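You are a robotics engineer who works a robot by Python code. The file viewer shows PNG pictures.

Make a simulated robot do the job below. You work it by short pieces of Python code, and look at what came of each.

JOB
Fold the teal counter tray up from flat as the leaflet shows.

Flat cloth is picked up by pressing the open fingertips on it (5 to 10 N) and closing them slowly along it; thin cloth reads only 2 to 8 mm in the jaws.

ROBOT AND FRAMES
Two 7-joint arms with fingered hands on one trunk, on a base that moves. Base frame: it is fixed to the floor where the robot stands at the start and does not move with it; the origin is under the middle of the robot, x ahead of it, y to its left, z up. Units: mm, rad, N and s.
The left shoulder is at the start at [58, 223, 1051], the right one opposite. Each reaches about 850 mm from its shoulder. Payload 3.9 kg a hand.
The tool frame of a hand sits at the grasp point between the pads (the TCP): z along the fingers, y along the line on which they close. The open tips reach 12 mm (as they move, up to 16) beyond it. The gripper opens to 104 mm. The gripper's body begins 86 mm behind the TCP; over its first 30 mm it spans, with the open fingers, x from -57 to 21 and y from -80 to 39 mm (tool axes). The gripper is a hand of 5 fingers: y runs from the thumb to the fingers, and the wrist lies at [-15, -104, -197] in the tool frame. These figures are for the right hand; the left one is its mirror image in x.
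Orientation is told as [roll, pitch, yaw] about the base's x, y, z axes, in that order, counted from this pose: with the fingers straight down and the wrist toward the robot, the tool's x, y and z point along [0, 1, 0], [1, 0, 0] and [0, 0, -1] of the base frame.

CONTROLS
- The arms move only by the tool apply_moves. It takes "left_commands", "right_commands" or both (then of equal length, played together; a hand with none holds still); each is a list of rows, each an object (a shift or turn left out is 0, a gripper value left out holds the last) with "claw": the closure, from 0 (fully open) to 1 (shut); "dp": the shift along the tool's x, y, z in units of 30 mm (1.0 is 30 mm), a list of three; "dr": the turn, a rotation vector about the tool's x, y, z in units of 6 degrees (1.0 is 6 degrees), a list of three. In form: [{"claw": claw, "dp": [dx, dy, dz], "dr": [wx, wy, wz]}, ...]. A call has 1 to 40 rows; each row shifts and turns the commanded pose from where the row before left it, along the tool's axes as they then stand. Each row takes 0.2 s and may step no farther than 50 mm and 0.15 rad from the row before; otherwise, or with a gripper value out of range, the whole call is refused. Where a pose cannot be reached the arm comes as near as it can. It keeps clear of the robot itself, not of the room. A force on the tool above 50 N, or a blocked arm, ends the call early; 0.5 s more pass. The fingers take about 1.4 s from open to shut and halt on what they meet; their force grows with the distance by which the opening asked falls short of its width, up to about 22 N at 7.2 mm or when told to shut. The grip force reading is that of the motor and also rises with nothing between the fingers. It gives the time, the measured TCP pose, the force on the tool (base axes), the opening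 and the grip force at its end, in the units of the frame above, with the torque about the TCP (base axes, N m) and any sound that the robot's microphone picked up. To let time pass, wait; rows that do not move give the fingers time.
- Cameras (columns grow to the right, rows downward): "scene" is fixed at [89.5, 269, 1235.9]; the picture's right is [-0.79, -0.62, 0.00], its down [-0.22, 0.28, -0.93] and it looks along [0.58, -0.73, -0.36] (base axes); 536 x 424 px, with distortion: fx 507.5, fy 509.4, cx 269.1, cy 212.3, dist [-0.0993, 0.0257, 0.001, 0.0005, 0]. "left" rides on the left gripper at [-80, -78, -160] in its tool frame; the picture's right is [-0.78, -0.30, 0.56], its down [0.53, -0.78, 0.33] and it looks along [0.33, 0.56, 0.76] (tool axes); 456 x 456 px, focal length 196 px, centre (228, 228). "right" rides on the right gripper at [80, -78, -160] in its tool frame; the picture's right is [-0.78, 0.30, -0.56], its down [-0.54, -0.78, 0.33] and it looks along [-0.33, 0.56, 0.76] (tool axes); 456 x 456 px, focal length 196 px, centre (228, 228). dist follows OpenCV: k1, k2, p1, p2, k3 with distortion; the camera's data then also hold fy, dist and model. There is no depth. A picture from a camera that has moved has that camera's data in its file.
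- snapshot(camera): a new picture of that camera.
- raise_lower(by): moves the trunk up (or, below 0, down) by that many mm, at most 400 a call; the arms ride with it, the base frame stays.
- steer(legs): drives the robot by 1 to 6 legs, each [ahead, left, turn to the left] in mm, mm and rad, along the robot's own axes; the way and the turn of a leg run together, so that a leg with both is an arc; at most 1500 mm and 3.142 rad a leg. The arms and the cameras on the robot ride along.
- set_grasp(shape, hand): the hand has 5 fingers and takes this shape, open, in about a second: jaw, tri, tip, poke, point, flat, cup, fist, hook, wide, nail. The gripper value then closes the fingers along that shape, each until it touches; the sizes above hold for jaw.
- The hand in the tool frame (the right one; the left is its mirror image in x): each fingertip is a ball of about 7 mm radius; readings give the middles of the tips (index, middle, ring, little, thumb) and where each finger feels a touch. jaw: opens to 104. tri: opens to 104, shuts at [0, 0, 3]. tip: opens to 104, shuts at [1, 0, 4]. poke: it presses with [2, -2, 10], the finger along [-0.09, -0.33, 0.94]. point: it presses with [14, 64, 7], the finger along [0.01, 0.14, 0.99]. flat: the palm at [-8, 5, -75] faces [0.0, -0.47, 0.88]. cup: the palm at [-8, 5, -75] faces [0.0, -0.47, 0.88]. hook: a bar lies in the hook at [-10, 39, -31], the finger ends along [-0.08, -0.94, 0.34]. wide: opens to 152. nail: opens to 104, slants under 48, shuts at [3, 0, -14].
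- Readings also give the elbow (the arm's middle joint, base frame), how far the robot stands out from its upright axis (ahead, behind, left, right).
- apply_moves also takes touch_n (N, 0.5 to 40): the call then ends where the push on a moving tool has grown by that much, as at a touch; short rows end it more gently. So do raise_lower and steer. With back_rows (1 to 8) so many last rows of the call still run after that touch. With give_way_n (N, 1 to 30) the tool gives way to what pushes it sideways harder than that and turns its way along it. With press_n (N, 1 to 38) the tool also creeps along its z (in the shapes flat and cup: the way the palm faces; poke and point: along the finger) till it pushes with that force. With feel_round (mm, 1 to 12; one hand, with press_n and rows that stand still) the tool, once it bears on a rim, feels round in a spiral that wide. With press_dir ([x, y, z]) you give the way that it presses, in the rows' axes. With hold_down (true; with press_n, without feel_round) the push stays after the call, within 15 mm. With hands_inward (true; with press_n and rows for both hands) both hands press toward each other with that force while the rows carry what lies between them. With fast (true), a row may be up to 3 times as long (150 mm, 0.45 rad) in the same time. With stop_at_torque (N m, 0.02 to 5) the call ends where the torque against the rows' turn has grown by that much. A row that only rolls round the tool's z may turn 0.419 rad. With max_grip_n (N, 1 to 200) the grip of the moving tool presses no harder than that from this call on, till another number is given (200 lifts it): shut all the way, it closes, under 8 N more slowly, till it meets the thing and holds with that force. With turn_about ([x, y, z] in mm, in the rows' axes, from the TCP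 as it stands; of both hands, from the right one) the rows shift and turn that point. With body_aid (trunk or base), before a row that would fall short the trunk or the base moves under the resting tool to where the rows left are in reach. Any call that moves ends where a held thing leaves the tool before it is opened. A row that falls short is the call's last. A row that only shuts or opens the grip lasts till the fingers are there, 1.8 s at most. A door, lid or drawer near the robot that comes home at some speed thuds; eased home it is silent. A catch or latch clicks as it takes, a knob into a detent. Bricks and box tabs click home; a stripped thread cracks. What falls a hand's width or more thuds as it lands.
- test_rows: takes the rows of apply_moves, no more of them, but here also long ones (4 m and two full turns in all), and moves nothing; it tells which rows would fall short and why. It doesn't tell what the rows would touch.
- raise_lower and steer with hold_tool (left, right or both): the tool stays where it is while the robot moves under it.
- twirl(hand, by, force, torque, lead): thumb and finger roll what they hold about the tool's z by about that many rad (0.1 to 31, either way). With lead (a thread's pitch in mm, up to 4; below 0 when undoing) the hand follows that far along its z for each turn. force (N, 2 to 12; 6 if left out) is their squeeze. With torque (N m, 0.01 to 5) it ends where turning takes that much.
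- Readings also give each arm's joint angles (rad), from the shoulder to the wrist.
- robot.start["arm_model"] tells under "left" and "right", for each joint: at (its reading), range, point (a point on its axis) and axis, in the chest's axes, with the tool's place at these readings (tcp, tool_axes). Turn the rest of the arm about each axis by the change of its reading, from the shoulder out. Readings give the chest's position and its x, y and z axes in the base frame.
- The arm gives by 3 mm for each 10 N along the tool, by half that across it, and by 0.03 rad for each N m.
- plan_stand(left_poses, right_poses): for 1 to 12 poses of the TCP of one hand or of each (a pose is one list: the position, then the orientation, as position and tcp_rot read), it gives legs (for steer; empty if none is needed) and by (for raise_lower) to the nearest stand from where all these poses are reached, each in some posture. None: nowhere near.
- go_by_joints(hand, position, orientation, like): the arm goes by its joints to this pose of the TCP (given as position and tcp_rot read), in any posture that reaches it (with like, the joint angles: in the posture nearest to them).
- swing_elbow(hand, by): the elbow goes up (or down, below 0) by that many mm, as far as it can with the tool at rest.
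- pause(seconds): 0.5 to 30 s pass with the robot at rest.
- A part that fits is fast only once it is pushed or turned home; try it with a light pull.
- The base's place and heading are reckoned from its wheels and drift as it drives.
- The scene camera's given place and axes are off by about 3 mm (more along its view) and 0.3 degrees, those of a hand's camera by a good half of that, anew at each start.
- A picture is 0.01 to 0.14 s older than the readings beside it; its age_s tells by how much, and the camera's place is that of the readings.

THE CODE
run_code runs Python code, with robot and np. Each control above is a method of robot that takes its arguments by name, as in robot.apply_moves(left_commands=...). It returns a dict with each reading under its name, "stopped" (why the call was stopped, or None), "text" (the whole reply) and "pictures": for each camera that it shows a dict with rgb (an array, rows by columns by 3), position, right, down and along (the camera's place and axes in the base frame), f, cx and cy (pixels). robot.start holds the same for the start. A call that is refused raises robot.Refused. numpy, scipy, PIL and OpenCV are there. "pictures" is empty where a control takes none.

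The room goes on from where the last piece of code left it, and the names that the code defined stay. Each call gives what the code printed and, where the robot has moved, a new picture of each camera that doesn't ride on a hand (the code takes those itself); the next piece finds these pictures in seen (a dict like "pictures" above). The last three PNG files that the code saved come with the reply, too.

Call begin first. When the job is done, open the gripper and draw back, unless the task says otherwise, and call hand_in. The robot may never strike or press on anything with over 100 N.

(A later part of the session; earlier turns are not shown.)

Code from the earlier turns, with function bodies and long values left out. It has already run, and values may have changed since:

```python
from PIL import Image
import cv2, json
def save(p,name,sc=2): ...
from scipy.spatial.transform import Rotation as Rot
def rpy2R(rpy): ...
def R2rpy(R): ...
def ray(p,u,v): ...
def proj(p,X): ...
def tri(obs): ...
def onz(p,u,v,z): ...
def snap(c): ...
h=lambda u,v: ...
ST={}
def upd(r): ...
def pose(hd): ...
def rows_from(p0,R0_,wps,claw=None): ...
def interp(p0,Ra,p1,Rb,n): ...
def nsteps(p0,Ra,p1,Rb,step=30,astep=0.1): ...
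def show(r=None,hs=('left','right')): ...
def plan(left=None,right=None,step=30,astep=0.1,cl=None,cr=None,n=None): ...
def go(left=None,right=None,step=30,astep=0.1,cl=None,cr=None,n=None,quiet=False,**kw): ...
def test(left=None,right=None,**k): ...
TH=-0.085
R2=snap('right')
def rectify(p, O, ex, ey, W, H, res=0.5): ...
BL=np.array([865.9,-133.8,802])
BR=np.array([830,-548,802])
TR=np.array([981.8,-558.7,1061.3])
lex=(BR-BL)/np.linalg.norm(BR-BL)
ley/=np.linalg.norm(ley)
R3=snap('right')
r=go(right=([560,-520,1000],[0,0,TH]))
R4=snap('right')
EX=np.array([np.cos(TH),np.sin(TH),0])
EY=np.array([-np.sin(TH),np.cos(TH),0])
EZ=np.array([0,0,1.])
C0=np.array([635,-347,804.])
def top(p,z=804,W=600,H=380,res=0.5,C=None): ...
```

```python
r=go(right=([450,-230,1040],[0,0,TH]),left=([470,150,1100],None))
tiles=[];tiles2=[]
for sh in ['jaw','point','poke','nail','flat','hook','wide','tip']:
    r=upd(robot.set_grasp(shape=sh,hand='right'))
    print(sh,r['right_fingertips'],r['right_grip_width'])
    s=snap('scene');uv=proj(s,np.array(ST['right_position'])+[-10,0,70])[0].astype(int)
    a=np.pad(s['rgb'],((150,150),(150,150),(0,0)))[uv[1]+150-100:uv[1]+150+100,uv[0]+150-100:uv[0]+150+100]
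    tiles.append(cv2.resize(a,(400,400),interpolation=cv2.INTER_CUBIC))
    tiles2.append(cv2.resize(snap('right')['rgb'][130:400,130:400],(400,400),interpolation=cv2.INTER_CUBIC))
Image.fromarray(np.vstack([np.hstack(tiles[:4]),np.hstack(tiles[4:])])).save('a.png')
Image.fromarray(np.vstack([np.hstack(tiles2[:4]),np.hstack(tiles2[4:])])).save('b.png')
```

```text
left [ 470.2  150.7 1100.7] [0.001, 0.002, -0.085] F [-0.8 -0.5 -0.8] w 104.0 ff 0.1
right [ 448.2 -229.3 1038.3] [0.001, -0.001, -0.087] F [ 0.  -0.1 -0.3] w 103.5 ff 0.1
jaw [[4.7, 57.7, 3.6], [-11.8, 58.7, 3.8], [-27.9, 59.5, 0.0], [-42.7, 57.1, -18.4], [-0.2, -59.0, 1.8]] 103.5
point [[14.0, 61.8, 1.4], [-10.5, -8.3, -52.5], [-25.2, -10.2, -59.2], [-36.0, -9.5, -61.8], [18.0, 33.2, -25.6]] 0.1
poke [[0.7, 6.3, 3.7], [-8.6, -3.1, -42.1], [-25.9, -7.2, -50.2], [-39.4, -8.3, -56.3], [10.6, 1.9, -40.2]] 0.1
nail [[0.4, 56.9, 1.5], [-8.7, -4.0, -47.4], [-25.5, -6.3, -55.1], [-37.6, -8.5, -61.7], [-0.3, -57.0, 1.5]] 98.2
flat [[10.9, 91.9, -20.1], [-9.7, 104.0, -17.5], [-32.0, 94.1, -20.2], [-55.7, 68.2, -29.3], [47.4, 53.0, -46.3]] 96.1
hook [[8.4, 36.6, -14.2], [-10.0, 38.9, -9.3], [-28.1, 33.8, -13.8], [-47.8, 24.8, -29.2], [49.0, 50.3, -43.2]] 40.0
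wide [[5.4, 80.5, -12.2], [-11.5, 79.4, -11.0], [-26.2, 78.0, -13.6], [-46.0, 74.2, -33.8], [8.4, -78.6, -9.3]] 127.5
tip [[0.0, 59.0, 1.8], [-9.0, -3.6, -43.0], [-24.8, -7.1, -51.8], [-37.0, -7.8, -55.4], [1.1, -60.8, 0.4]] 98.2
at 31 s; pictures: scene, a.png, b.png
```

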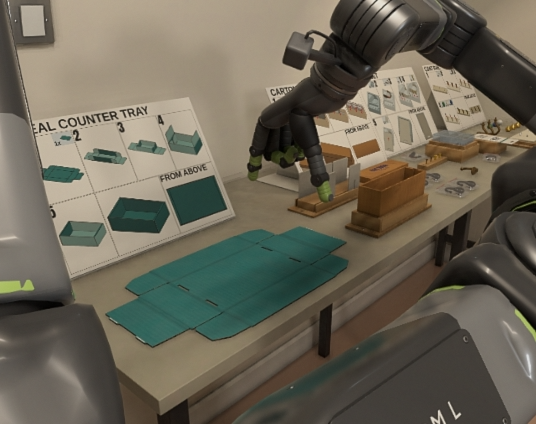

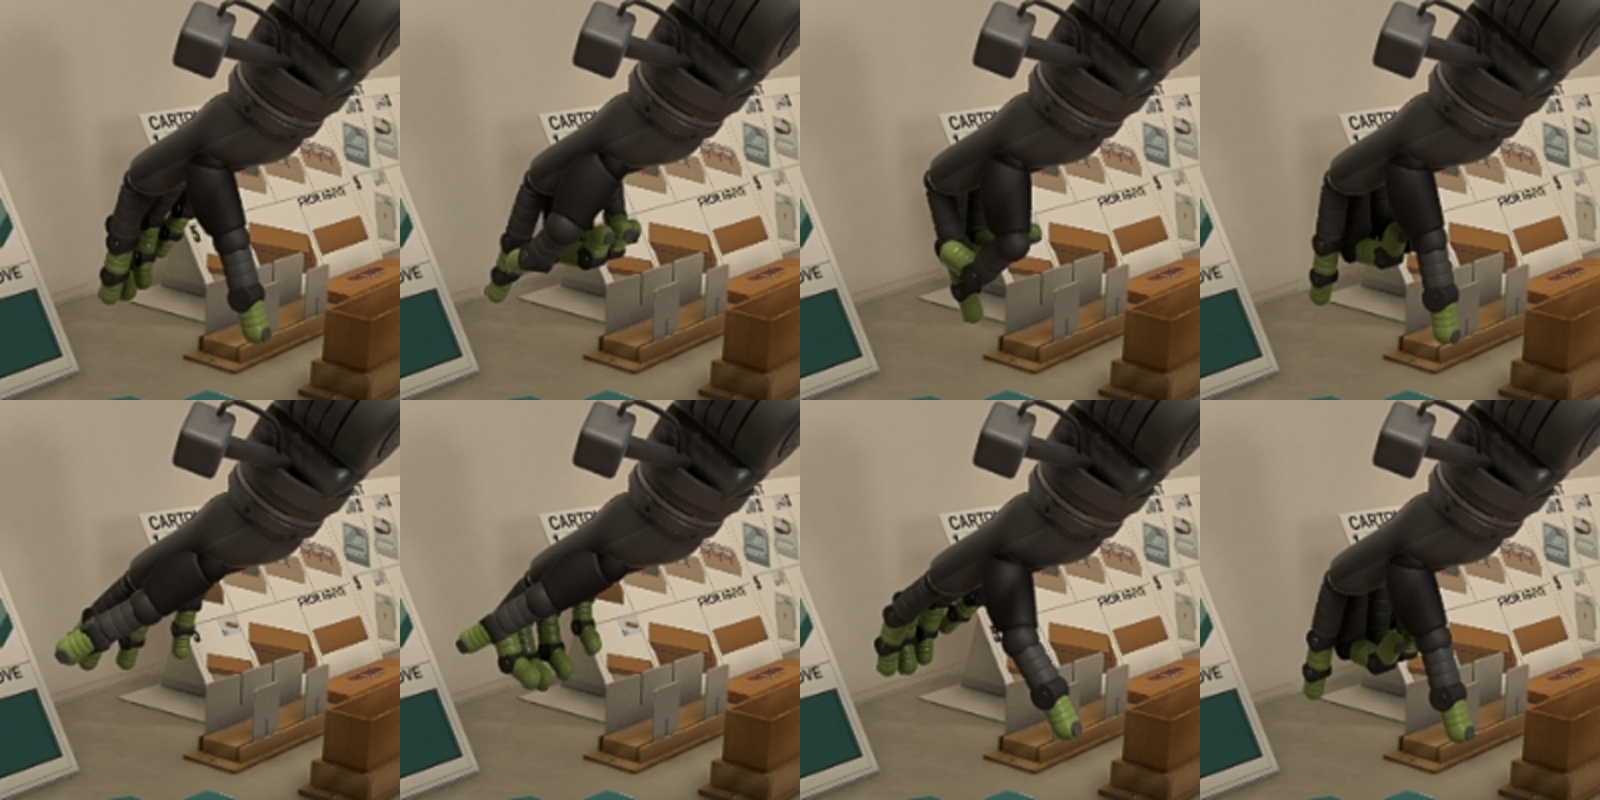

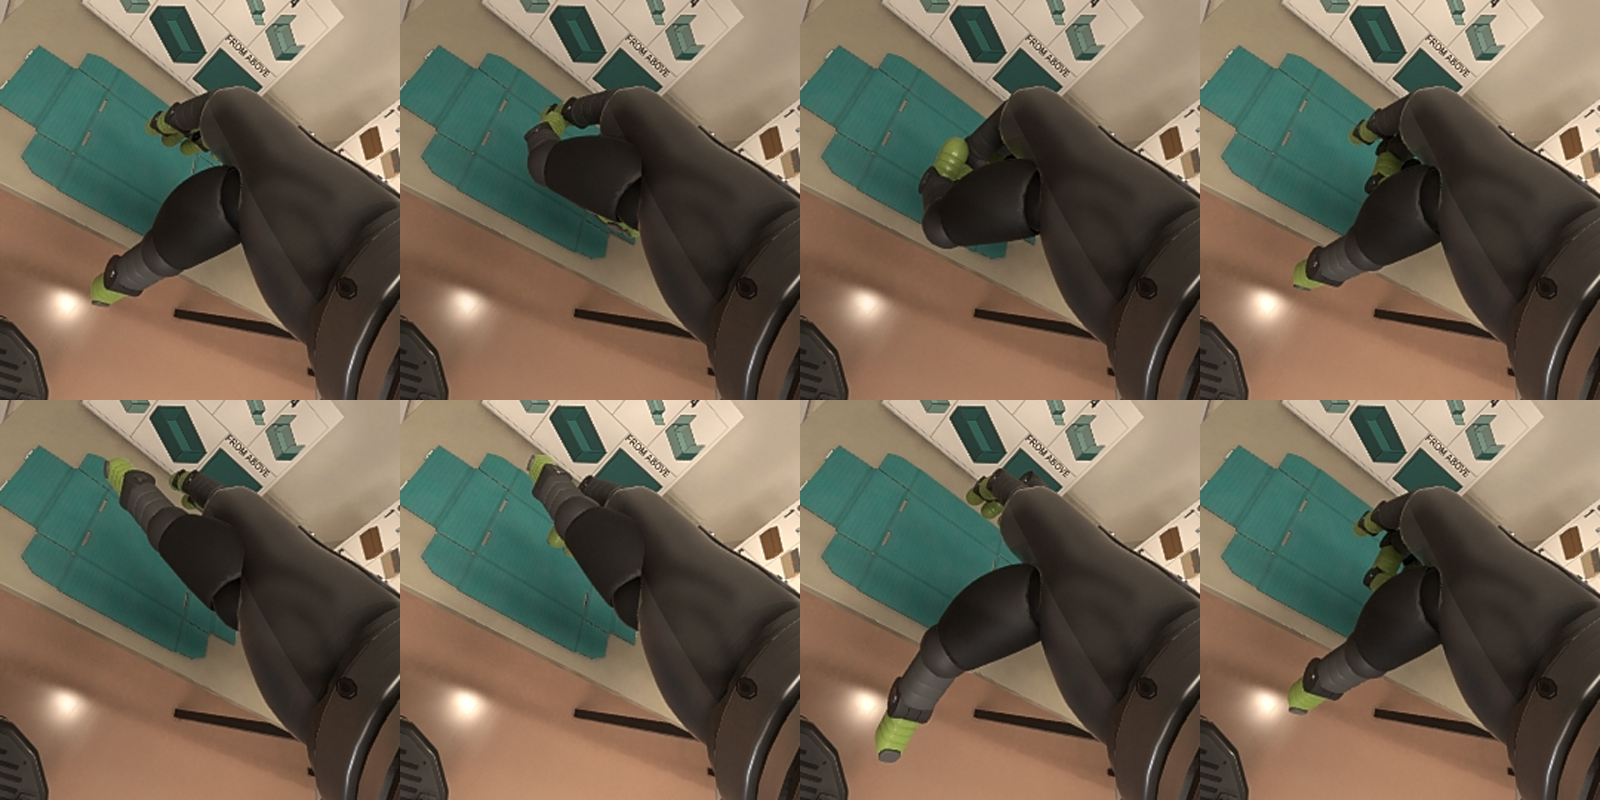

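```python
upd(robot.set_grasp(shape='nail',hand='right'))
test(right=([400,-130,1130],[0,0,0.6]))
r=go(right=([400,-130,1130],[0,0,0.6]))
def claw(hd,c,n=1,**kw):
    r=upd(robot.apply_moves(**{hd+'_commands':[{'claw':c}]*n},**kw));return r
tiles=[]
for c in [0.3,0.5,0.6,0.7,0.85,1.0]:
    r=claw('right',c,2,max_grip_n=5)
    print(c,r['right_fingertips'],r['right_grip_width'],r['right_position'])
    s=snap('scene');uv=proj(s,np.array(ST['right_position'])+[0,0,35])[0].astype(int)
    a=np.pad(s['rgb'],((150,150),(150,150),(0,0)))[uv[1]+150-60:uv[1]+150+60,uv[0]+150-60:uv[0]+150+60]
    tiles.append(cv2.resize(a,(480,480),interpolation=cv2.INTER_CUBIC))
Image.fromarray(np.vstack([np.hstack(tiles[:3]),np.hstack(tiles[3:])])).save('a.png')
```

```text
every row is in reach
right fingertips at the last pose, as now bent (base frame): [[450.0, -98.0, 1129.0], [404.0, -141.0, 1178.0], [411.0, -156.0, 1186.0], [416.0, -165.0, 1193.0], [353.0, -165.0, 1130.0]]
right [ 401.8 -131.1 1133.1] [-0.005, -0.001, 0.601] F [0.1 0.  0.3] w 94.8 ff 0.1
0.3 [[-0.2, 43.9, 4.0], [-9.4, -4.2, -46.6], [-25.0, -6.4, -55.7], [-35.8, -7.7, -62.0], [-0.1, -44.8, 2.5]] 73.0 [401.7, -131.1, 1132.9]
0.5 [[-0.5, 30.1, -10.3], [-8.4, -4.6, -48.2], [-24.4, -7.3, -57.0], [-35.8, -7.6, -63.8], [0.5, -32.7, -11.3]] 52.6 [401.7, -131.1, 1132.9]
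0.6 [[1.5, 28.0, -13.8], [-9.6, -3.7, -47.4], [-24.8, -6.7, -55.2], [-36.4, -7.6, -62.2], [1.0, -29.0, -14.2]] 41.5 [401.7, -131.1, 1132.9]
0.7 [[2.2, 23.2, -14.0], [-9.6, -3.7, -47.4], [-24.4, -7.2, -56.4], [-36.4, -7.6, -62.2], [1.5, -23.0, -14.8]] 31.2 [401.7, -131.1, 1132.9]
0.85 [[3.5, 14.3, -14.4], [-9.3, -4.0, -48.3], [-24.4, -7.2, -56.4], [-36.4, -7.6, -62.2], [3.2, -14.9, -15.7]] 15.9 [401.7, -131.1, 1132.9]
1.0 [[4.4, 3.1, -14.4], [-9.4, -3.7, -51.1], [-25.8, -6.9, -58.6], [-35.3, -8.0, -65.0], [2.5, -7.0, -14.9]] 0.0 [401.7, -131.1, 1132.9]
at 43 s; pictures: scene, a.png
```

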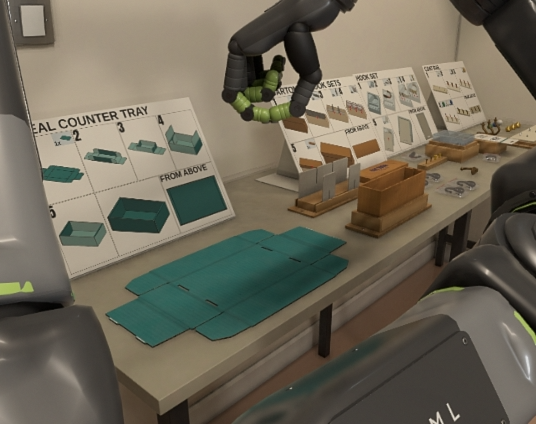

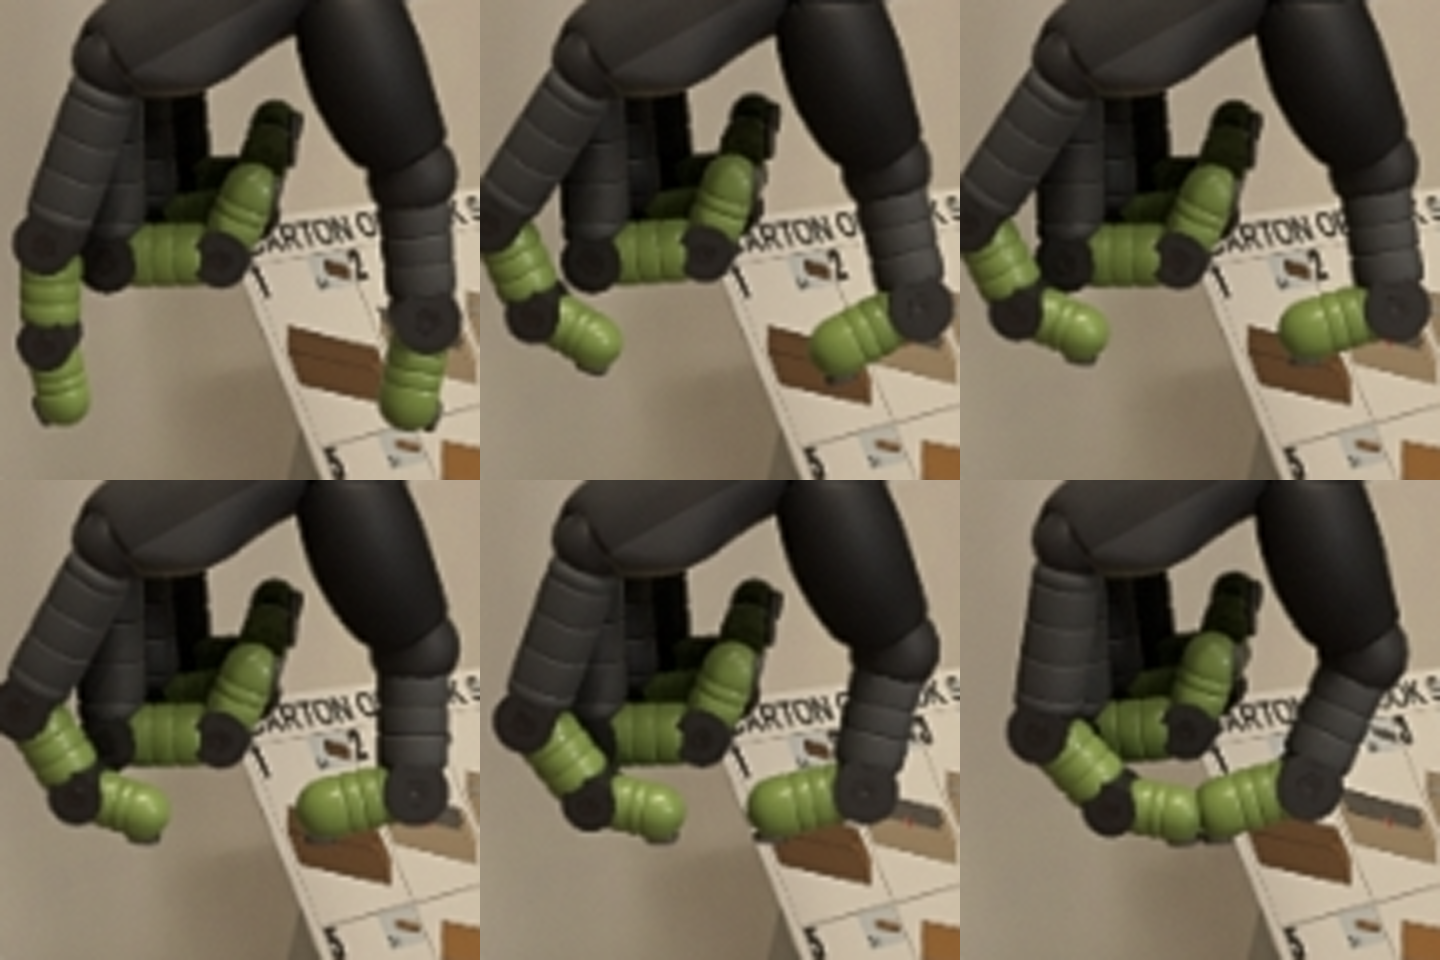

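```python
TP={'c':np.array([637.5,-346.3]),'th':TH+0.011,'z':802.}
def ax():
    t=TP['th'];return np.array([np.cos(t),np.sin(t),0]),np.array([-np.sin(t),np.cos(t),0])
def T(X,Y,Z=0):
    ex,ey=ax();return np.array([*TP['c'],TP['z']])+ex*X+ey*Y+EZ*Z
def Tinv(P):
    ex,ey=ax();d=np.array(P,float)-np.array([*TP['c'],TP['z']]);return np.array([d@ex,d@ey,d[2]])
def topv(p,Z=2,W=560,H=340,res=0.5,X0=0,Y0=0,grid=True):
    ex,ey=ax();im=rectify(p,T(X0+H/2,Y0+W/2,Z),-ey,-ex,W,H,res).copy()
    if grid:
        f=lambda X,Y:(int(round((Y0+W/2-Y)/res)),int(round((X0+H/2-X)/res)))
        for sx in(1,-1):
            for sy in(1,-1):
                for X,Y in[(68.3,112.2),(130.5,110),(114,173.5),(69.5,176),(63,243),(21,106),(51,106)]:
                    cv2.drawMarker(im,f(sx*X,sy*Y),(255,0,0),cv2.MARKER_CROSS,9,1)
    return im
r=claw('right',0.6,1)
r=go(right=(T(-60,-100,170),[0,0,TP['th']]),left=(T(-60,160,170),[0,0,TP['th']]))
R5=snap('right');L5=snap('left')
Image.fromarray(np.vstack([topv(R5),topv(L5)])).save('a.png')
Image.fromarray(np.vstack([topv(R4),topv(R3)])).save('b.png')
```

```text
left [ 588.  -183.1  974.2] [-0.003, 0.0, -0.076] F [ 0.  -0.1  0.2] w 104.0 ff 0.1
right [ 570.1 -441.1  970.1] [0.0, 0.009, -0.08] F [0.2 0.2 1.2] w 41.5 ff 0.0
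at 48 s; pictures: scene, a.png, b.png
```

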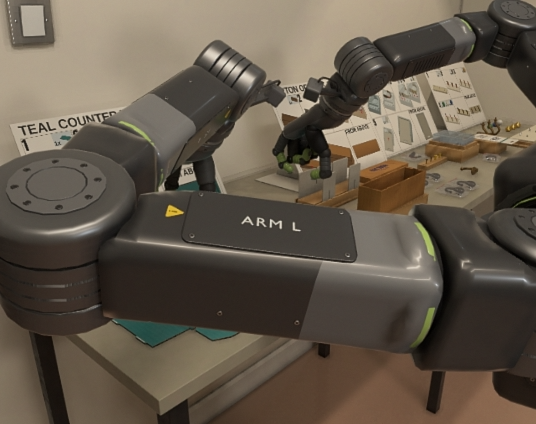

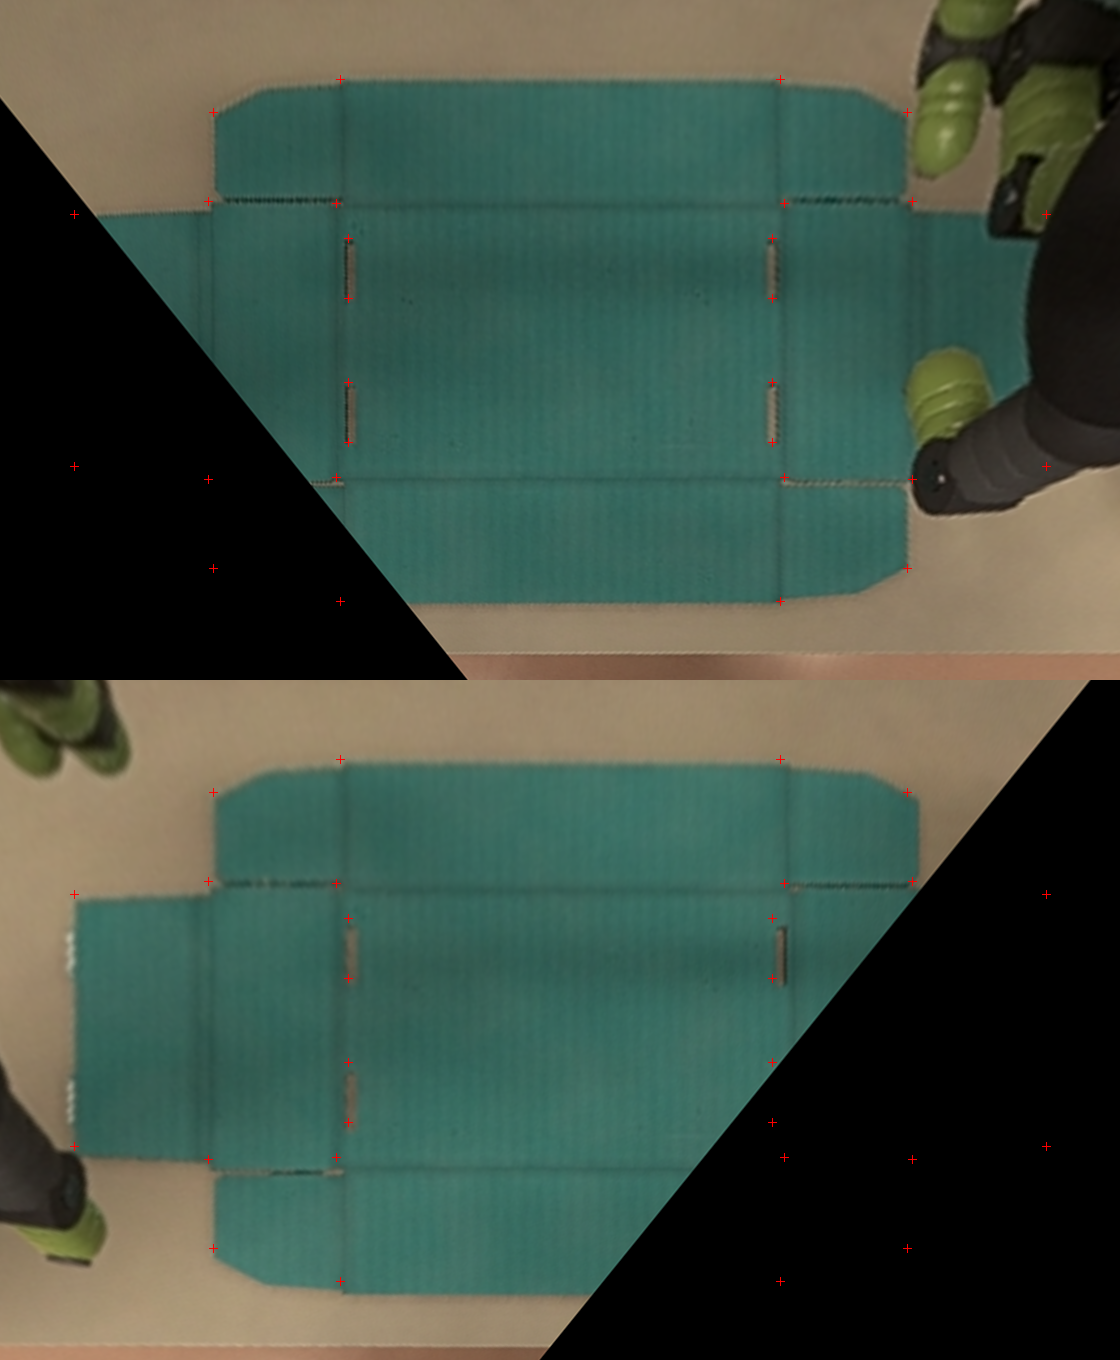

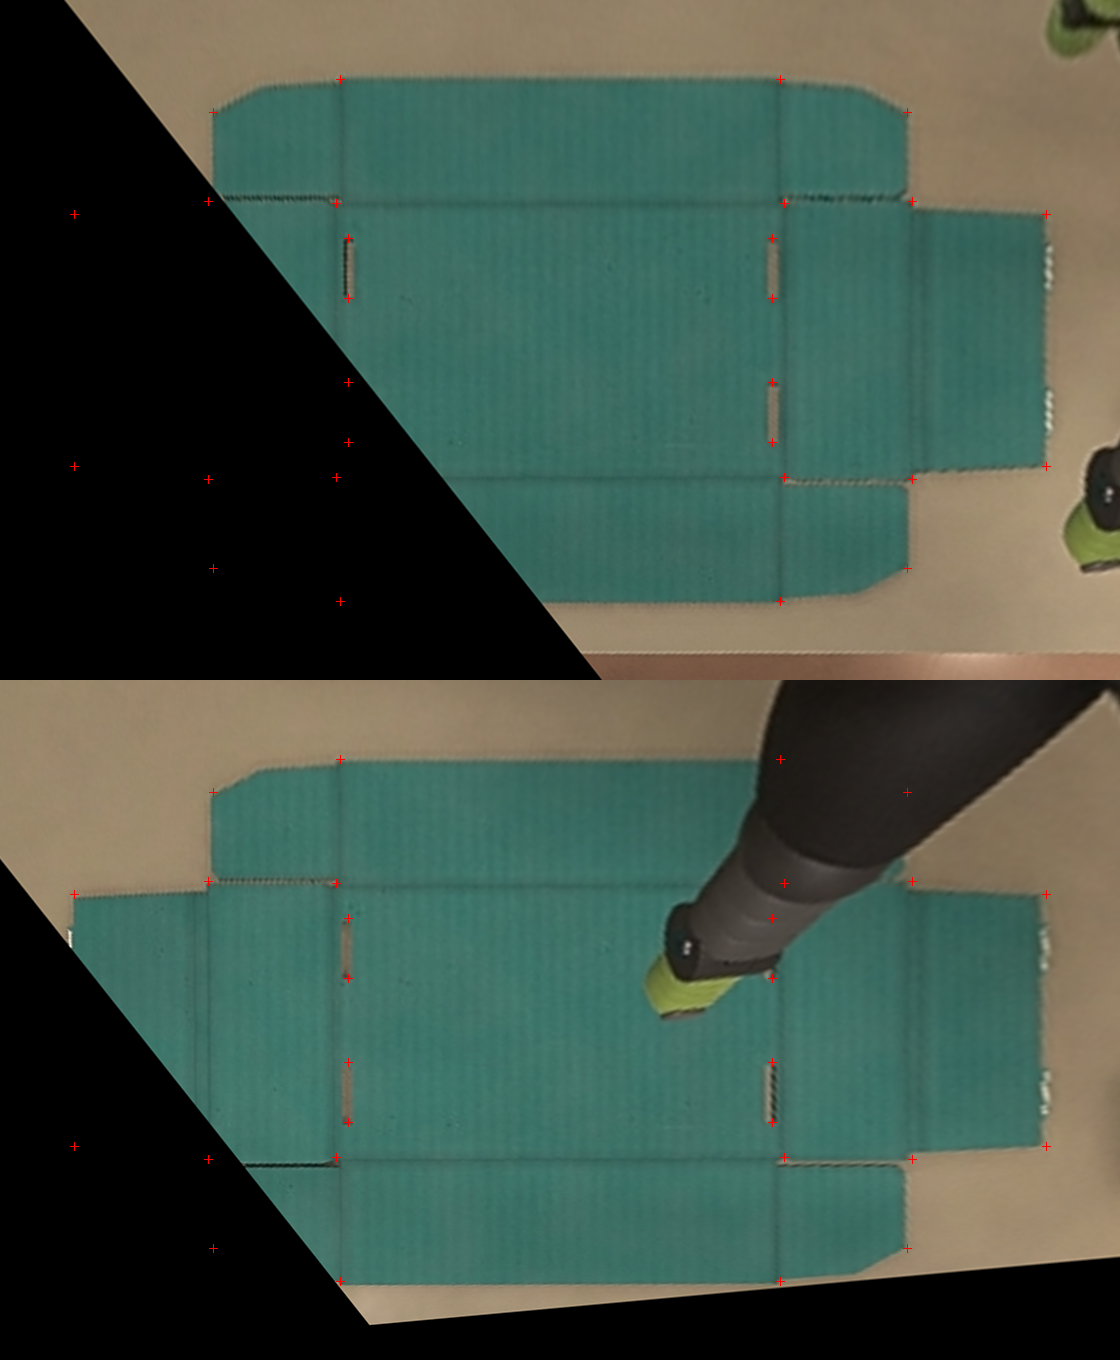

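```python
def Ori(yaw=0,pitch=0,roll=0):
    return rpy2R([np.radians(roll),np.radians(pitch),TP['th']+np.radians(yaw)])
def tipl(hd,i): return np.array(ST[hd+'_fingertips'][i],float)
def tipw(hd,i):
    P,R=pose(hd);return P+R@tipl(hd,i)
def tipT(hd,i): return Tinv(tipw(hd,i))
def at(loc,XYZ,R): return (T(*XYZ)-R@np.array(loc,float),R)
def go2(left=None,right=None,**k):
    q=k.pop('quiet',False)
    r=go(left,right,quiet=True,**k)
    if r.get('stopped'): print('STOPPED',r['stopped']);return r
    err=max(np.linalg.norm(pose(hd)[0]-t[0]) for hd,t in(('left',left),('right',right)) if t is not None)
    if 0.9<err<12:
        k.pop('n',None);r=go(left,right,quiet=True,**k)
    elif err>=12: print('far off',err,r['text'][:300])
    return r
def rep(r=None):
    if r is not None:
        if r.get('stopped'): print('STOPPED',r['stopped'])
        std=('t:','left_','right_','trunk','robot x','stands','chest','left joints','right joints')
        ex=[l for l in r['text'].split('\n') if not l.startswith(std)]
        if ex: print('  >>',' | '.join(ex))
    for hd in('left','right'):
        print(' ',hd,'idx',tipT(hd,0),'thb',tipT(hd,4),'F',np.array(ST[hd+'_ft_force']),'w',ST[hd+'_grip_width'], {k:v for k,v in (r or {}).items() if k.startswith(hd) and 'touch' in k})
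upd(robot.set_grasp(shape='point',hand='left'))
LP=tipl('left',0);print(ST['left_fingertips'])
tl=at(LP,(0,40,60),Ori(-80,5));tr=at(tipl('right',4),(-150,-35,60),Ori(0,-7))
test(left=tl,right=tr)
r=go2(left=tl,right=tr);rep(r);print(r['text'])
save(snap('left'),'left.png');save(snap('right'),'right.png')
```

```text
[[-14.5, 62.2, 2.3], [10.2, -8.1, -52.3], [25.7, -10.9, -57.4], [35.9, -10.7, -62.3], [-18.1, 32.8, -25.7]]
left hand would fall short: row 9, 10, 11, 12, 13, 14 (row 9: joint 7 at its end (1 is at the shoulder); short by 9.0 mm and 0.087 rad; another posture of the arm reaches the last pose; with body_aid the robot looks for a place from which the rows are in reach)
left fingertips at the last pose, as now bent (base frame): [[642.0, -306.0, 861.0], [659.0, -239.0, 921.0], [674.0, -235.0, 927.0], [685.0, -235.0, 931.0], [635.0, -280.0, 892.0]]
right fingertips at the last pose, as now bent (base frame): [[541.0, -375.0, 867.0], [505.0, -383.0, 896.0], [500.0, -398.0, 903.0], [497.0, -410.0, 910.0], [485.0, -371.0, 861.0]]
far off 55.761806307157954 t: 51.4
left_position: [623.6, -217.2, 912.0]
left_tcp_rot: [0.014, 0.057, -0.872]
left_ft_force: [0.4, 0.5, 1.0]
left_ft_torque: [-0.01, 0.01, -0.01]
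left_grip_width: 0.0
left_finger_force: 0.0
left_shape: point
left_fingertips: [[-14.0, 58.7, 3.0], [9.2, -7.0, -56.9], [23.9, -9.6, -61.9], [37.1, -
  >> left hand out of reach, approached as far as the arm can: row 9 (row 9: joint 7 at its end (1 is at the shoulder); short by 9.0 mm and 0.087 rad)
  left idx [  7.4  76.1 103.5] thb [-14.   91.7 134.5] F [0.4 0.5 1. ] w 0.0 {}
  right idx [-73.1 -59.5 104.3] thb [-129.9  -59.4  101.1] F [-0.7 -0.2  0.6] w 41.5 {}
t: 51.4
left_position: [623.6, -217.2, 912.0]
left_tcp_rot: [0.014, 0.057, -0.872]
left_ft_force: [0.4, 0.5, 1.0]
left_ft_torque: [-0.01, 0.01, -0.01]
left_grip_width: 0.0
left_finger_force: 0.0
left_shape: point
left_fingertips: [[-14.0, 58.7, 3.0], [9.2, -7.0, -56.9], [23.9, -9.6, -61.9], [37.1, -10.2, -66.8], [-18.0, 30.9, -26.6]]
left_joint angles: [1.78, 0.798, -1.436, 1.71, -1.609, 1.148, -3.004]
left_elbow: [392.6, 103.2, 1068.2]
left hand out of reach, approached as far as the arm can: row 9 (row 9: joint 7 at its end (1 is at the shoulder); short by 9.0 mm and 0.087 rad)
right_position: [533.4, -399.2, 890.8]
right_tcp_rot: [-0.002, -0.08, -0.072]
right_ft_force: [-0.7, -0.2, 0.6]
right_ft_torque: [0.0, 0.0, -0.02]
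right_grip_width: 41.5
right_finger_force: 0.1
right_shape: nail
right_fingertips: [[0.9, 28.0, -13.3], [-8.8, -4.4, -46.7], [-25.3, -7.5, -54.8], [-36.5, -7.4, -62.3], [1.1, -28.9, -14.7]]
right_joint angles: [2.258, 0.41, -2.028, 2.114, 1.107, -1.22, 1.82]
right_elbow: [356.8, -679.0, 1197.6]
left joints allow a turn about the tool's z of: [0.0, -3.316]
right joints allow a turn about the tool's z of: [2.094, -0.873]
trunk travel left (down, up): [-180.0, 212.0]
robot x, y, heading: [58.7, -316.3, -0.087]
stands out: [618.0, 422.0, 515.0, 407.0]
chest position: [76.5, -315.0, 1059.5]
chest axes: [[0.9828, -0.0835, -0.1646], [0.0846, 0.9964, -0.0008], [0.1641, -0.0131, 0.9864]]
at 51 s; pictures: scene, left.png, right.png
```

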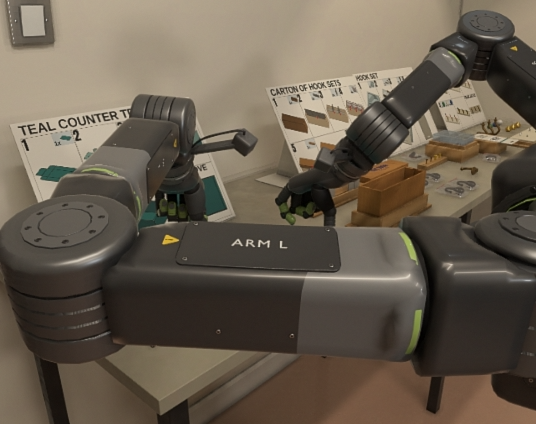

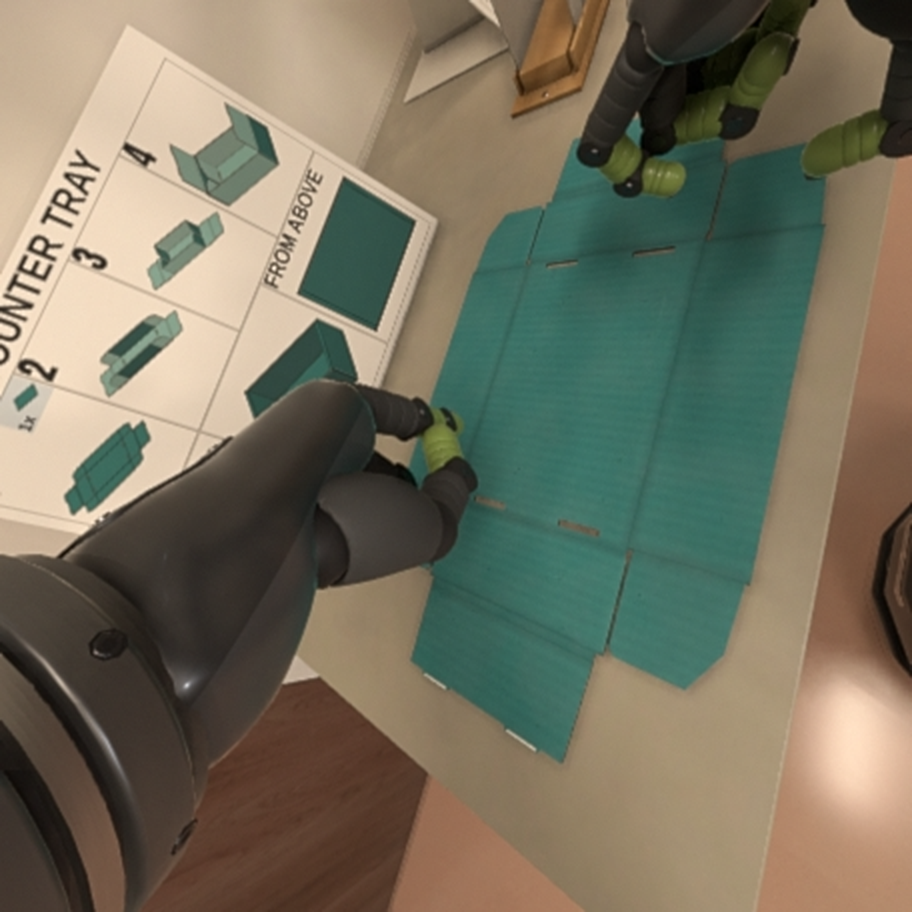

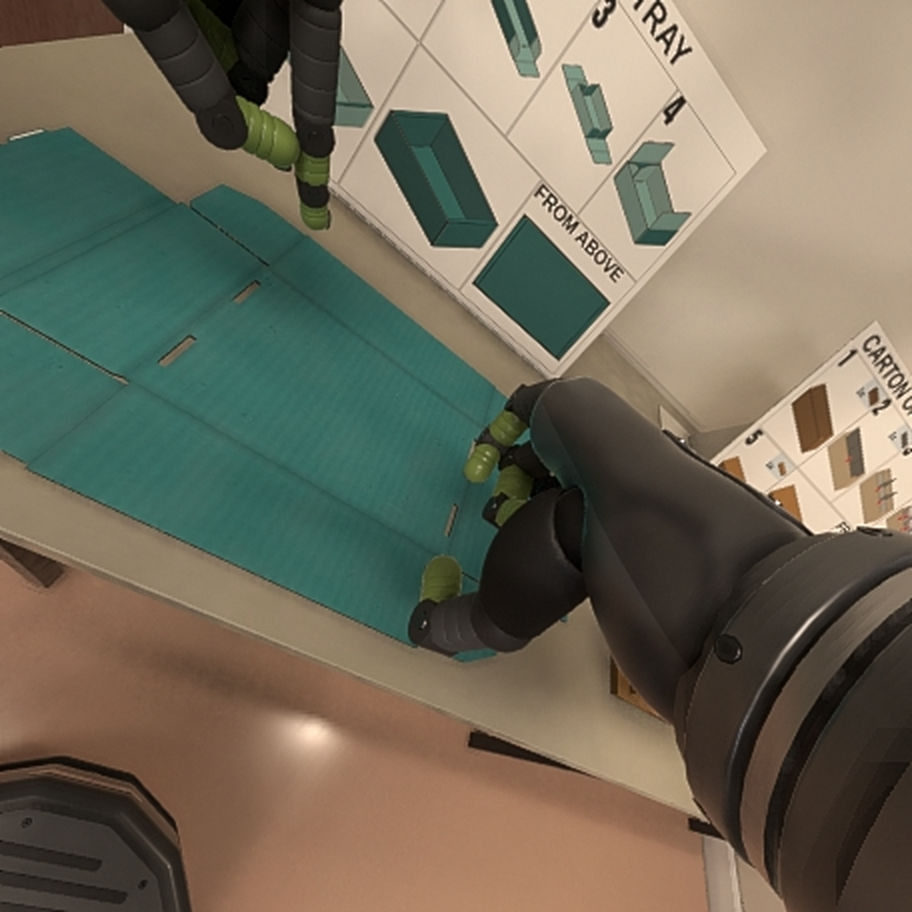

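```python
from scipy.optimize import least_squares
AM=robot.start['arm_model']
def fk(hd,q,pts=False):
    m=AM[hd];R=np.eye(3);t=np.zeros(3);P=[]
    for i in range(7):
        a=np.array(m['axis'][i]);a=a/np.linalg.norm(a);p=np.array(m['point'][i])
        P.append(R@p+t)
        Ri=Rot.from_rotvec(a*(q[i]-m['at'][i])).as_matrix()
        t=R@(p-Ri@p)+t;R=R@Ri
    Cp=np.array(ST['chest position']);CR=np.array(ST['chest axes']).T
    tcp=Cp+CR@(R@np.array(m['tcp'])+t);Rt=CR@R@np.array(m['tool_axes']).T
    if pts: return tcp,Rt,[Cp+CR@p for p in P]
    return tcp,Rt
for hd in('left','right'):
    a,b,c=fk(hd,ST[hd+'_joint angles'],True);print(a,ST[hd+'_position'],np.round(R2rpy(b),3).tolist(),c[3],c[5])
def ik(hd,P,R,q0,w=0.02):
    lo,hi=np.array(AM[hd]['range']).T
    q0=np.clip(q0,lo+1e-3,hi-1e-3)
    def f(q):
        p,Q=fk(hd,q)
        return np.r_[(p-P)/100,Rot.from_matrix(R.T@Q).as_rotvec()*2,w*(q-q0)]
    s=least_squares(f,q0,bounds=(lo,hi));return s.x,np.linalg.norm(s.fun[:6])
fq=lambda q:np.round(q,2).tolist()
for yaw in(30,0,-45,-80,-110):
    t=at(LP,(0,40,10),Ori(yaw,5))
    for q0 in([1.78,.8,-1.44,1.71,-1.6,1.15,-3.0],[1.78,.8,-1.44,1.71,1.53,-1.15,0.14]):
        q,e=ik('left',*t,np.array(q0));print(yaw,fq(q),round(e,3),fk('left',q,True)[2][3])
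for yaw in(-30,0,45,80,110):
    t=at([14,62,2],(0,-40,10),Ori(yaw,5))
    for q0 in([1.78,.8,-1.44,1.71,-1.6,1.15,-2],[1.78,.8,-1.44,1.71,1.53,-1.15,1.8]):
        q,e=ik('right',*t,np.array(q0));print(yaw,fq(q),round(e,3),fk('right',q,True)[2][3])
```

```text
[ 622.7 -214.9  913. ] [623.6, -217.2, 912.0] [0.013, 0.053, -0.873] [ 394.7  105.6 1065.7] [ 572.  -135.1 1115.8]
[ 533.  -395.8  892.6] [533.4, -399.2, 890.8] [-0.003, -0.08, -0.071] [ 357.1 -674.6 1200.3] [ 412.4 -401.6 1080.9]
30 [1.65, 0.3, -1.56, 1.73, -2.18, 1.78, -1.23] 0.001 [ 457.6  -43.5 1026.1]
30 [1.65, 0.3, -1.55, 1.73, 0.96, -1.78, 1.91] 0.001 [ 457.5  -43.4 1025.2]
0 [1.61, 0.54, -1.51, 1.9, -2.22, 1.49, -1.76] 0.001 [ 435.7   31.2 1016.9]
0 [1.61, 0.54, -1.51, 1.9, 0.92, -1.49, 1.38] 0.001 [ 435.6   31.3 1016.5]
-45 [1.64, 0.72, -1.53, 1.73, -1.79, 1.02, -2.87] 0.0 [ 408.7   84.6 1028.3]
-45 [1.64, 0.72, -1.52, 1.73, 1.35, -1.03, 0.27] 0.0 [ 408.6   84.6 1027.9]
-80 [2.3, 0.43, -2.57, 1.79, -1.62, 0.16, -3.0] 0.806 [ 409.3    9.5 1199.4]
-80 [1.56, 0.58, -1.36, 1.31, 1.76, -1.21, -0.73] 0.0 [ 428.3   44.9 1007.4]
-110 [1.64, 0.04, -2.57, 0.03, -2.86, -1.74, -1.89] 0.7 [ 458.3 -117.8 1005.8]
-110 [1.59, 0.28, -1.27, 0.75, 1.84, -1.57, -1.45] 0.001 [ 456.8  -48.9 1011. ]
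-30 [1.8, 0.21, -1.73, 1.67, -2.04, 1.64, -1.15] 0.0 [ 415.3 -615.1 1071.5]
-30 [1.86, 0.2, -1.81, 1.67, 1.16, -1.58, 2.02] 0.0 [ 414.6 -611.3 1090.7]
0 [1.76, 0.45, -1.69, 1.85, -2.14, 1.38, -1.67] 0.0 [ 388.  -689.4 1059. ]
0 [1.84, 0.44, -1.79, 1.85, 1.05, -1.31, 1.52] 0.0 [ 388.5 -686.  1082. ]
45 [1.69, 0.65, -1.6, 1.7, -1.77, 0.98, -2.83] 0.0 [ 353.4 -742.4 1041.8]
45 [1.72, 0.65, -1.64, 1.7, 1.38, -0.96, 0.32] 0.001 [ 353.8 -742.3 1048.5]
80 [2.29, 0.35, -2.57, 1.76, -1.58, 0.12, -3.0] 0.793 [ 360.6 -663.3 1204. ]
80 [1.53, 0.51, -1.32, 1.28, 1.71, -1.23, -0.71] 0.001 [ 374.5 -704.6 1000.5]
110 [1.88, 0.15, -2.57, 0.64, -2.86, -1.33, -1.97] 0.685 [ 416.7 -603.8 1085.9]
110 [1.58, 0.2, -1.23, 0.69, 1.79, -1.58, -1.46] 0.002 [ 413.5 -611.5 1009.9]
at 51 s; pictures: none, as the robot has not moved
```

```python
def ok(left=None,right=None,**k):
    t=robot.test_rows(**plan(left,right,**k))['text']
    if t.startswith('every row'): return True
    print('TEST:',t.split('\n')[0]);return False
def mv(left=None,right=None,**k):
    kk={a:k[a] for a in('step','astep','n') if a in k}
    if not ok(left,right,**kk): raise RuntimeError('not in reach')
    return go2(left,right,**k)
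r=mv(left=(T(-130,170,230),Ori(-40,0)),right=(T(-140,-260,200),Ori(0,0)))
q=np.array(ST['left_joint angles']);q2=q.copy();q2[4]+=np.pi;q2[5]*=-1;q2[6]+=np.pi
print(fq(q),fq(q2))
r=upd(robot.go_by_joints(hand='left',position=ST['left_position'],orientation=ST['left_tcp_rot'],like=list(map(float,q2))))
rep(r);print(ST['left_joint angles'])
```

```text
[1.98, 1.06, -1.26, 2.04, -1.44, 1.36, -2.78] [1.98, 1.06, -1.26, 2.04, 1.7, -1.36, 0.36]
  left idx [-94.3 120.8 225.8] thb [-118.   135.8  255.4] F [-0.4 -0.2 -0.3] w 0.0 {}
  right idx [-111.2 -257.3  213.3] thb [-168.1 -256.9  214.1] F [ 0.8 -0.1 -1.2] w 41.5 {}
[1.913, 1.042, -1.185, 2.033, 1.684, -1.398, 0.368]
at 60 s; pictures: scene
```

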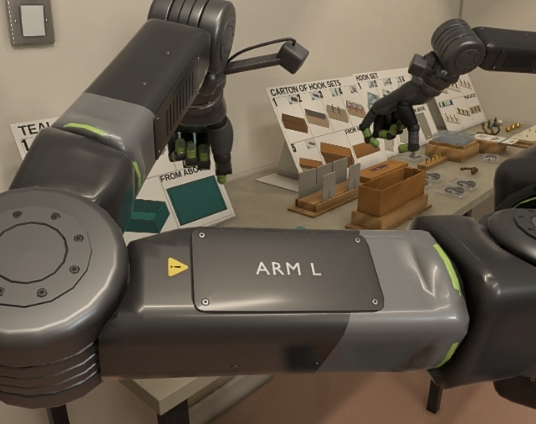

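```python
LP=tipl('left',0);print(ST['left_fingertips'])
r=mv(left=at(LP,(0,40,25),Ori(-80,5)));rep(r)
def down(hd,d,f=2.0,step=3,**k):
    P,R=pose(hd)
    return go(**{hd:(P-EZ*d,R)},step=step,touch_n=f,quiet=True,**k)
r=down('left',25,2.5);rep(r);print(r['text'])
```

```text
[[-14.0, 58.7, 3.0], [9.2, -7.0, -56.9], [23.9, -9.6, -61.9], [37.1, -10.2, -66.8], [-18.0, 30.9, -26.6]]
  left idx [ 0.1 41.  24.3] thb [-8.1 65.1 56.3] F [ 0.3  0.2 -0.9] w 0.0 {}
  right idx [-110.2 -259.4  214.1] thb [-167.1 -259.   214.9] F [ 0.1  1.  -0.3] w 41.5 {}
STOPPED stopped in row 9 (left hand): the force on the tool changed by as much as was asked; the commanded pose now lies on the row's line, as far along as the tool got
  >> stopped in row 9 (left hand): the force on the tool changed by as much as was asked; the commanded pose now lies on the row's line, as far along as the tool got
  left idx [ 2.2 32.9  8.7] thb [-7.9 63.1 37.4] F [0.3 0.5 1.3] w 96.1 {}
  right idx [-109.7 -259.5  213.6] thb [-166.6 -259.1  214.8] F [-0.9  0.2 -0.8] w 41.5 {}
t: 65.3
left_position: [649.0, -248.1, 815.6]
left_tcp_rot: [0.0, 0.087, -1.475]
left_ft_force: [0.3, 0.5, 1.3]
left_ft_torque: [-0.03, 0.0, 0.01]
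left_grip_width: 96.1
left_finger_force: 0.0
left_shape: point
left_fingertips: [[-13.1, 64.8, -0.7], [9.2, -7.0, -56.9], [23.9, -9.6, -61.9], [37.1, -10.2, -66.8], [-18.0, 30.9, -26.6]]
left_joint angles: [1.527, 0.572, -1.323, 1.299, 1.735, -1.225, -0.744]
left_elbow: [425.1, 40.3, 1003.1]
right_position: [481.0, -595.7, 1002.2]
right_tcp_rot: [0.0, -0.005, -0.078]
right_ft_force: [-0.9, 0.2, -0.8]
right_ft_torque: [0.0, 0.01, -0.01]
right_grip_width: 41.5
right_finger_force: 0.0
right_shape: nail
right_fingertips: [[0.9, 28.0, -13.3], [-8.8, -4.4, -46.7], [-25.3, -7.5, -54.8], [-36.5, -7.4, -62.3], [1.1, -28.9, -14.7]]
right_joint angles: [2.604, 1.107, -2.035, 2.218, 1.487, -1.295, 1.096]
right_elbow: [182.3, -836.2, 1174.3]
left joints allow a turn about the tool's z of: [1.047, -3.665]
trunk travel left (down, up): [-179.0, 212.0]
robot x, y, heading: [58.7, -316.3, -0.087]
stands out: [651.0, 422.0, 459.0, 581.0]
chest position: [76.6, -316.8, 1061.7]
chest axes: [[0.9832, -0.0834, -0.1623], [0.0846, 0.9964, 0.0007], [0.1616, -0.0144, 0.9867]]
stopped in row 9 (left hand): the force on the tool changed by as much as was asked; the commanded pose now lies on the row's line, as far along as the tool got
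at 65 s; pictures: scene
```

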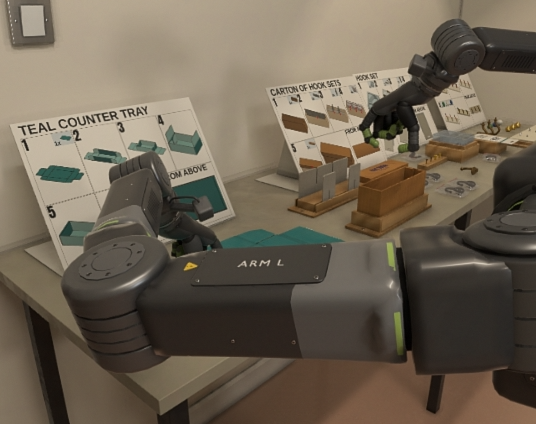

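```python
RT=tipl('right',4);print(ST['right_fingertips'])
r=mv(right=at(RT,(-149,-40,25),Ori(0,-7)));rep(r)
r=down('right',22,2.0);rep(r)
r=upd(robot.pause(seconds=0.6));rep(r)
def crop(p,P,half=60,out=600):
    uv=proj(p,P)[0];M=np.array([[out/(2*half),0,0],[0,out/(2*half),0.]]);M[:,2]=out/2-M[0,0]*uv
    return cv2.warpAffine(p['rgb'],M,(out,out),flags=cv2.INTER_CUBIC)
def look(P=None,half=60,name='look.png',cams=('left','right')):
    global LP_,RP_
    ims=[];out={}
    for c in cams:
        p=snap(c);out[c]=p
        ims.append(crop(p,P,half) if P is not None else cv2.resize(p['rgb'],(int(p['rgb'].shape[1]*800/p['rgb'].shape[0]),800),interpolation=cv2.INTER_CUBIC))
    Image.fromarray(np.hstack(ims)).save(name);return out
look(tipw('right',4),50);pp=look(name='full.png')
```

```text
[[0.9, 28.0, -13.3], [-8.8, -4.4, -46.7], [-25.3, -7.5, -54.8], [-36.5, -7.4, -62.3], [1.1, -28.9, -14.7]]
  left idx [ 0.  38.1  7.8] thb [-8.9 66.3 38.2] F [-0.5  0.7 -1.1] w 96.1 {}
  right idx [-91.7 -41.9  31.9] thb [-148.4  -41.7   26.2] F [ 0.1  0.6 -0.1] w 41.5 {}
  left idx [ 0.1 38.3  7.8] thb [-8.8 66.5 38.1] F [ 0.3 -0.3  0.2] w 96.1 {}
  right idx [-91.7 -42.6  12.3] thb [-148.4  -42.5    7. ] F [ 0.1  0.3 -0.5] w 41.5 {}
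  left idx [ 0.1 38.4  7.8] thb [-8.8 66.6 38.1] F [-0.2  0.1  0.6] w 96.1 {}
  right idx [-91.8 -42.6  12.3] thb [-148.5  -42.6    7. ] F [ 0.3 -0.1 -0.3] w 41.5 {}
at 72 s; pictures: scene, look.png, full.png
```

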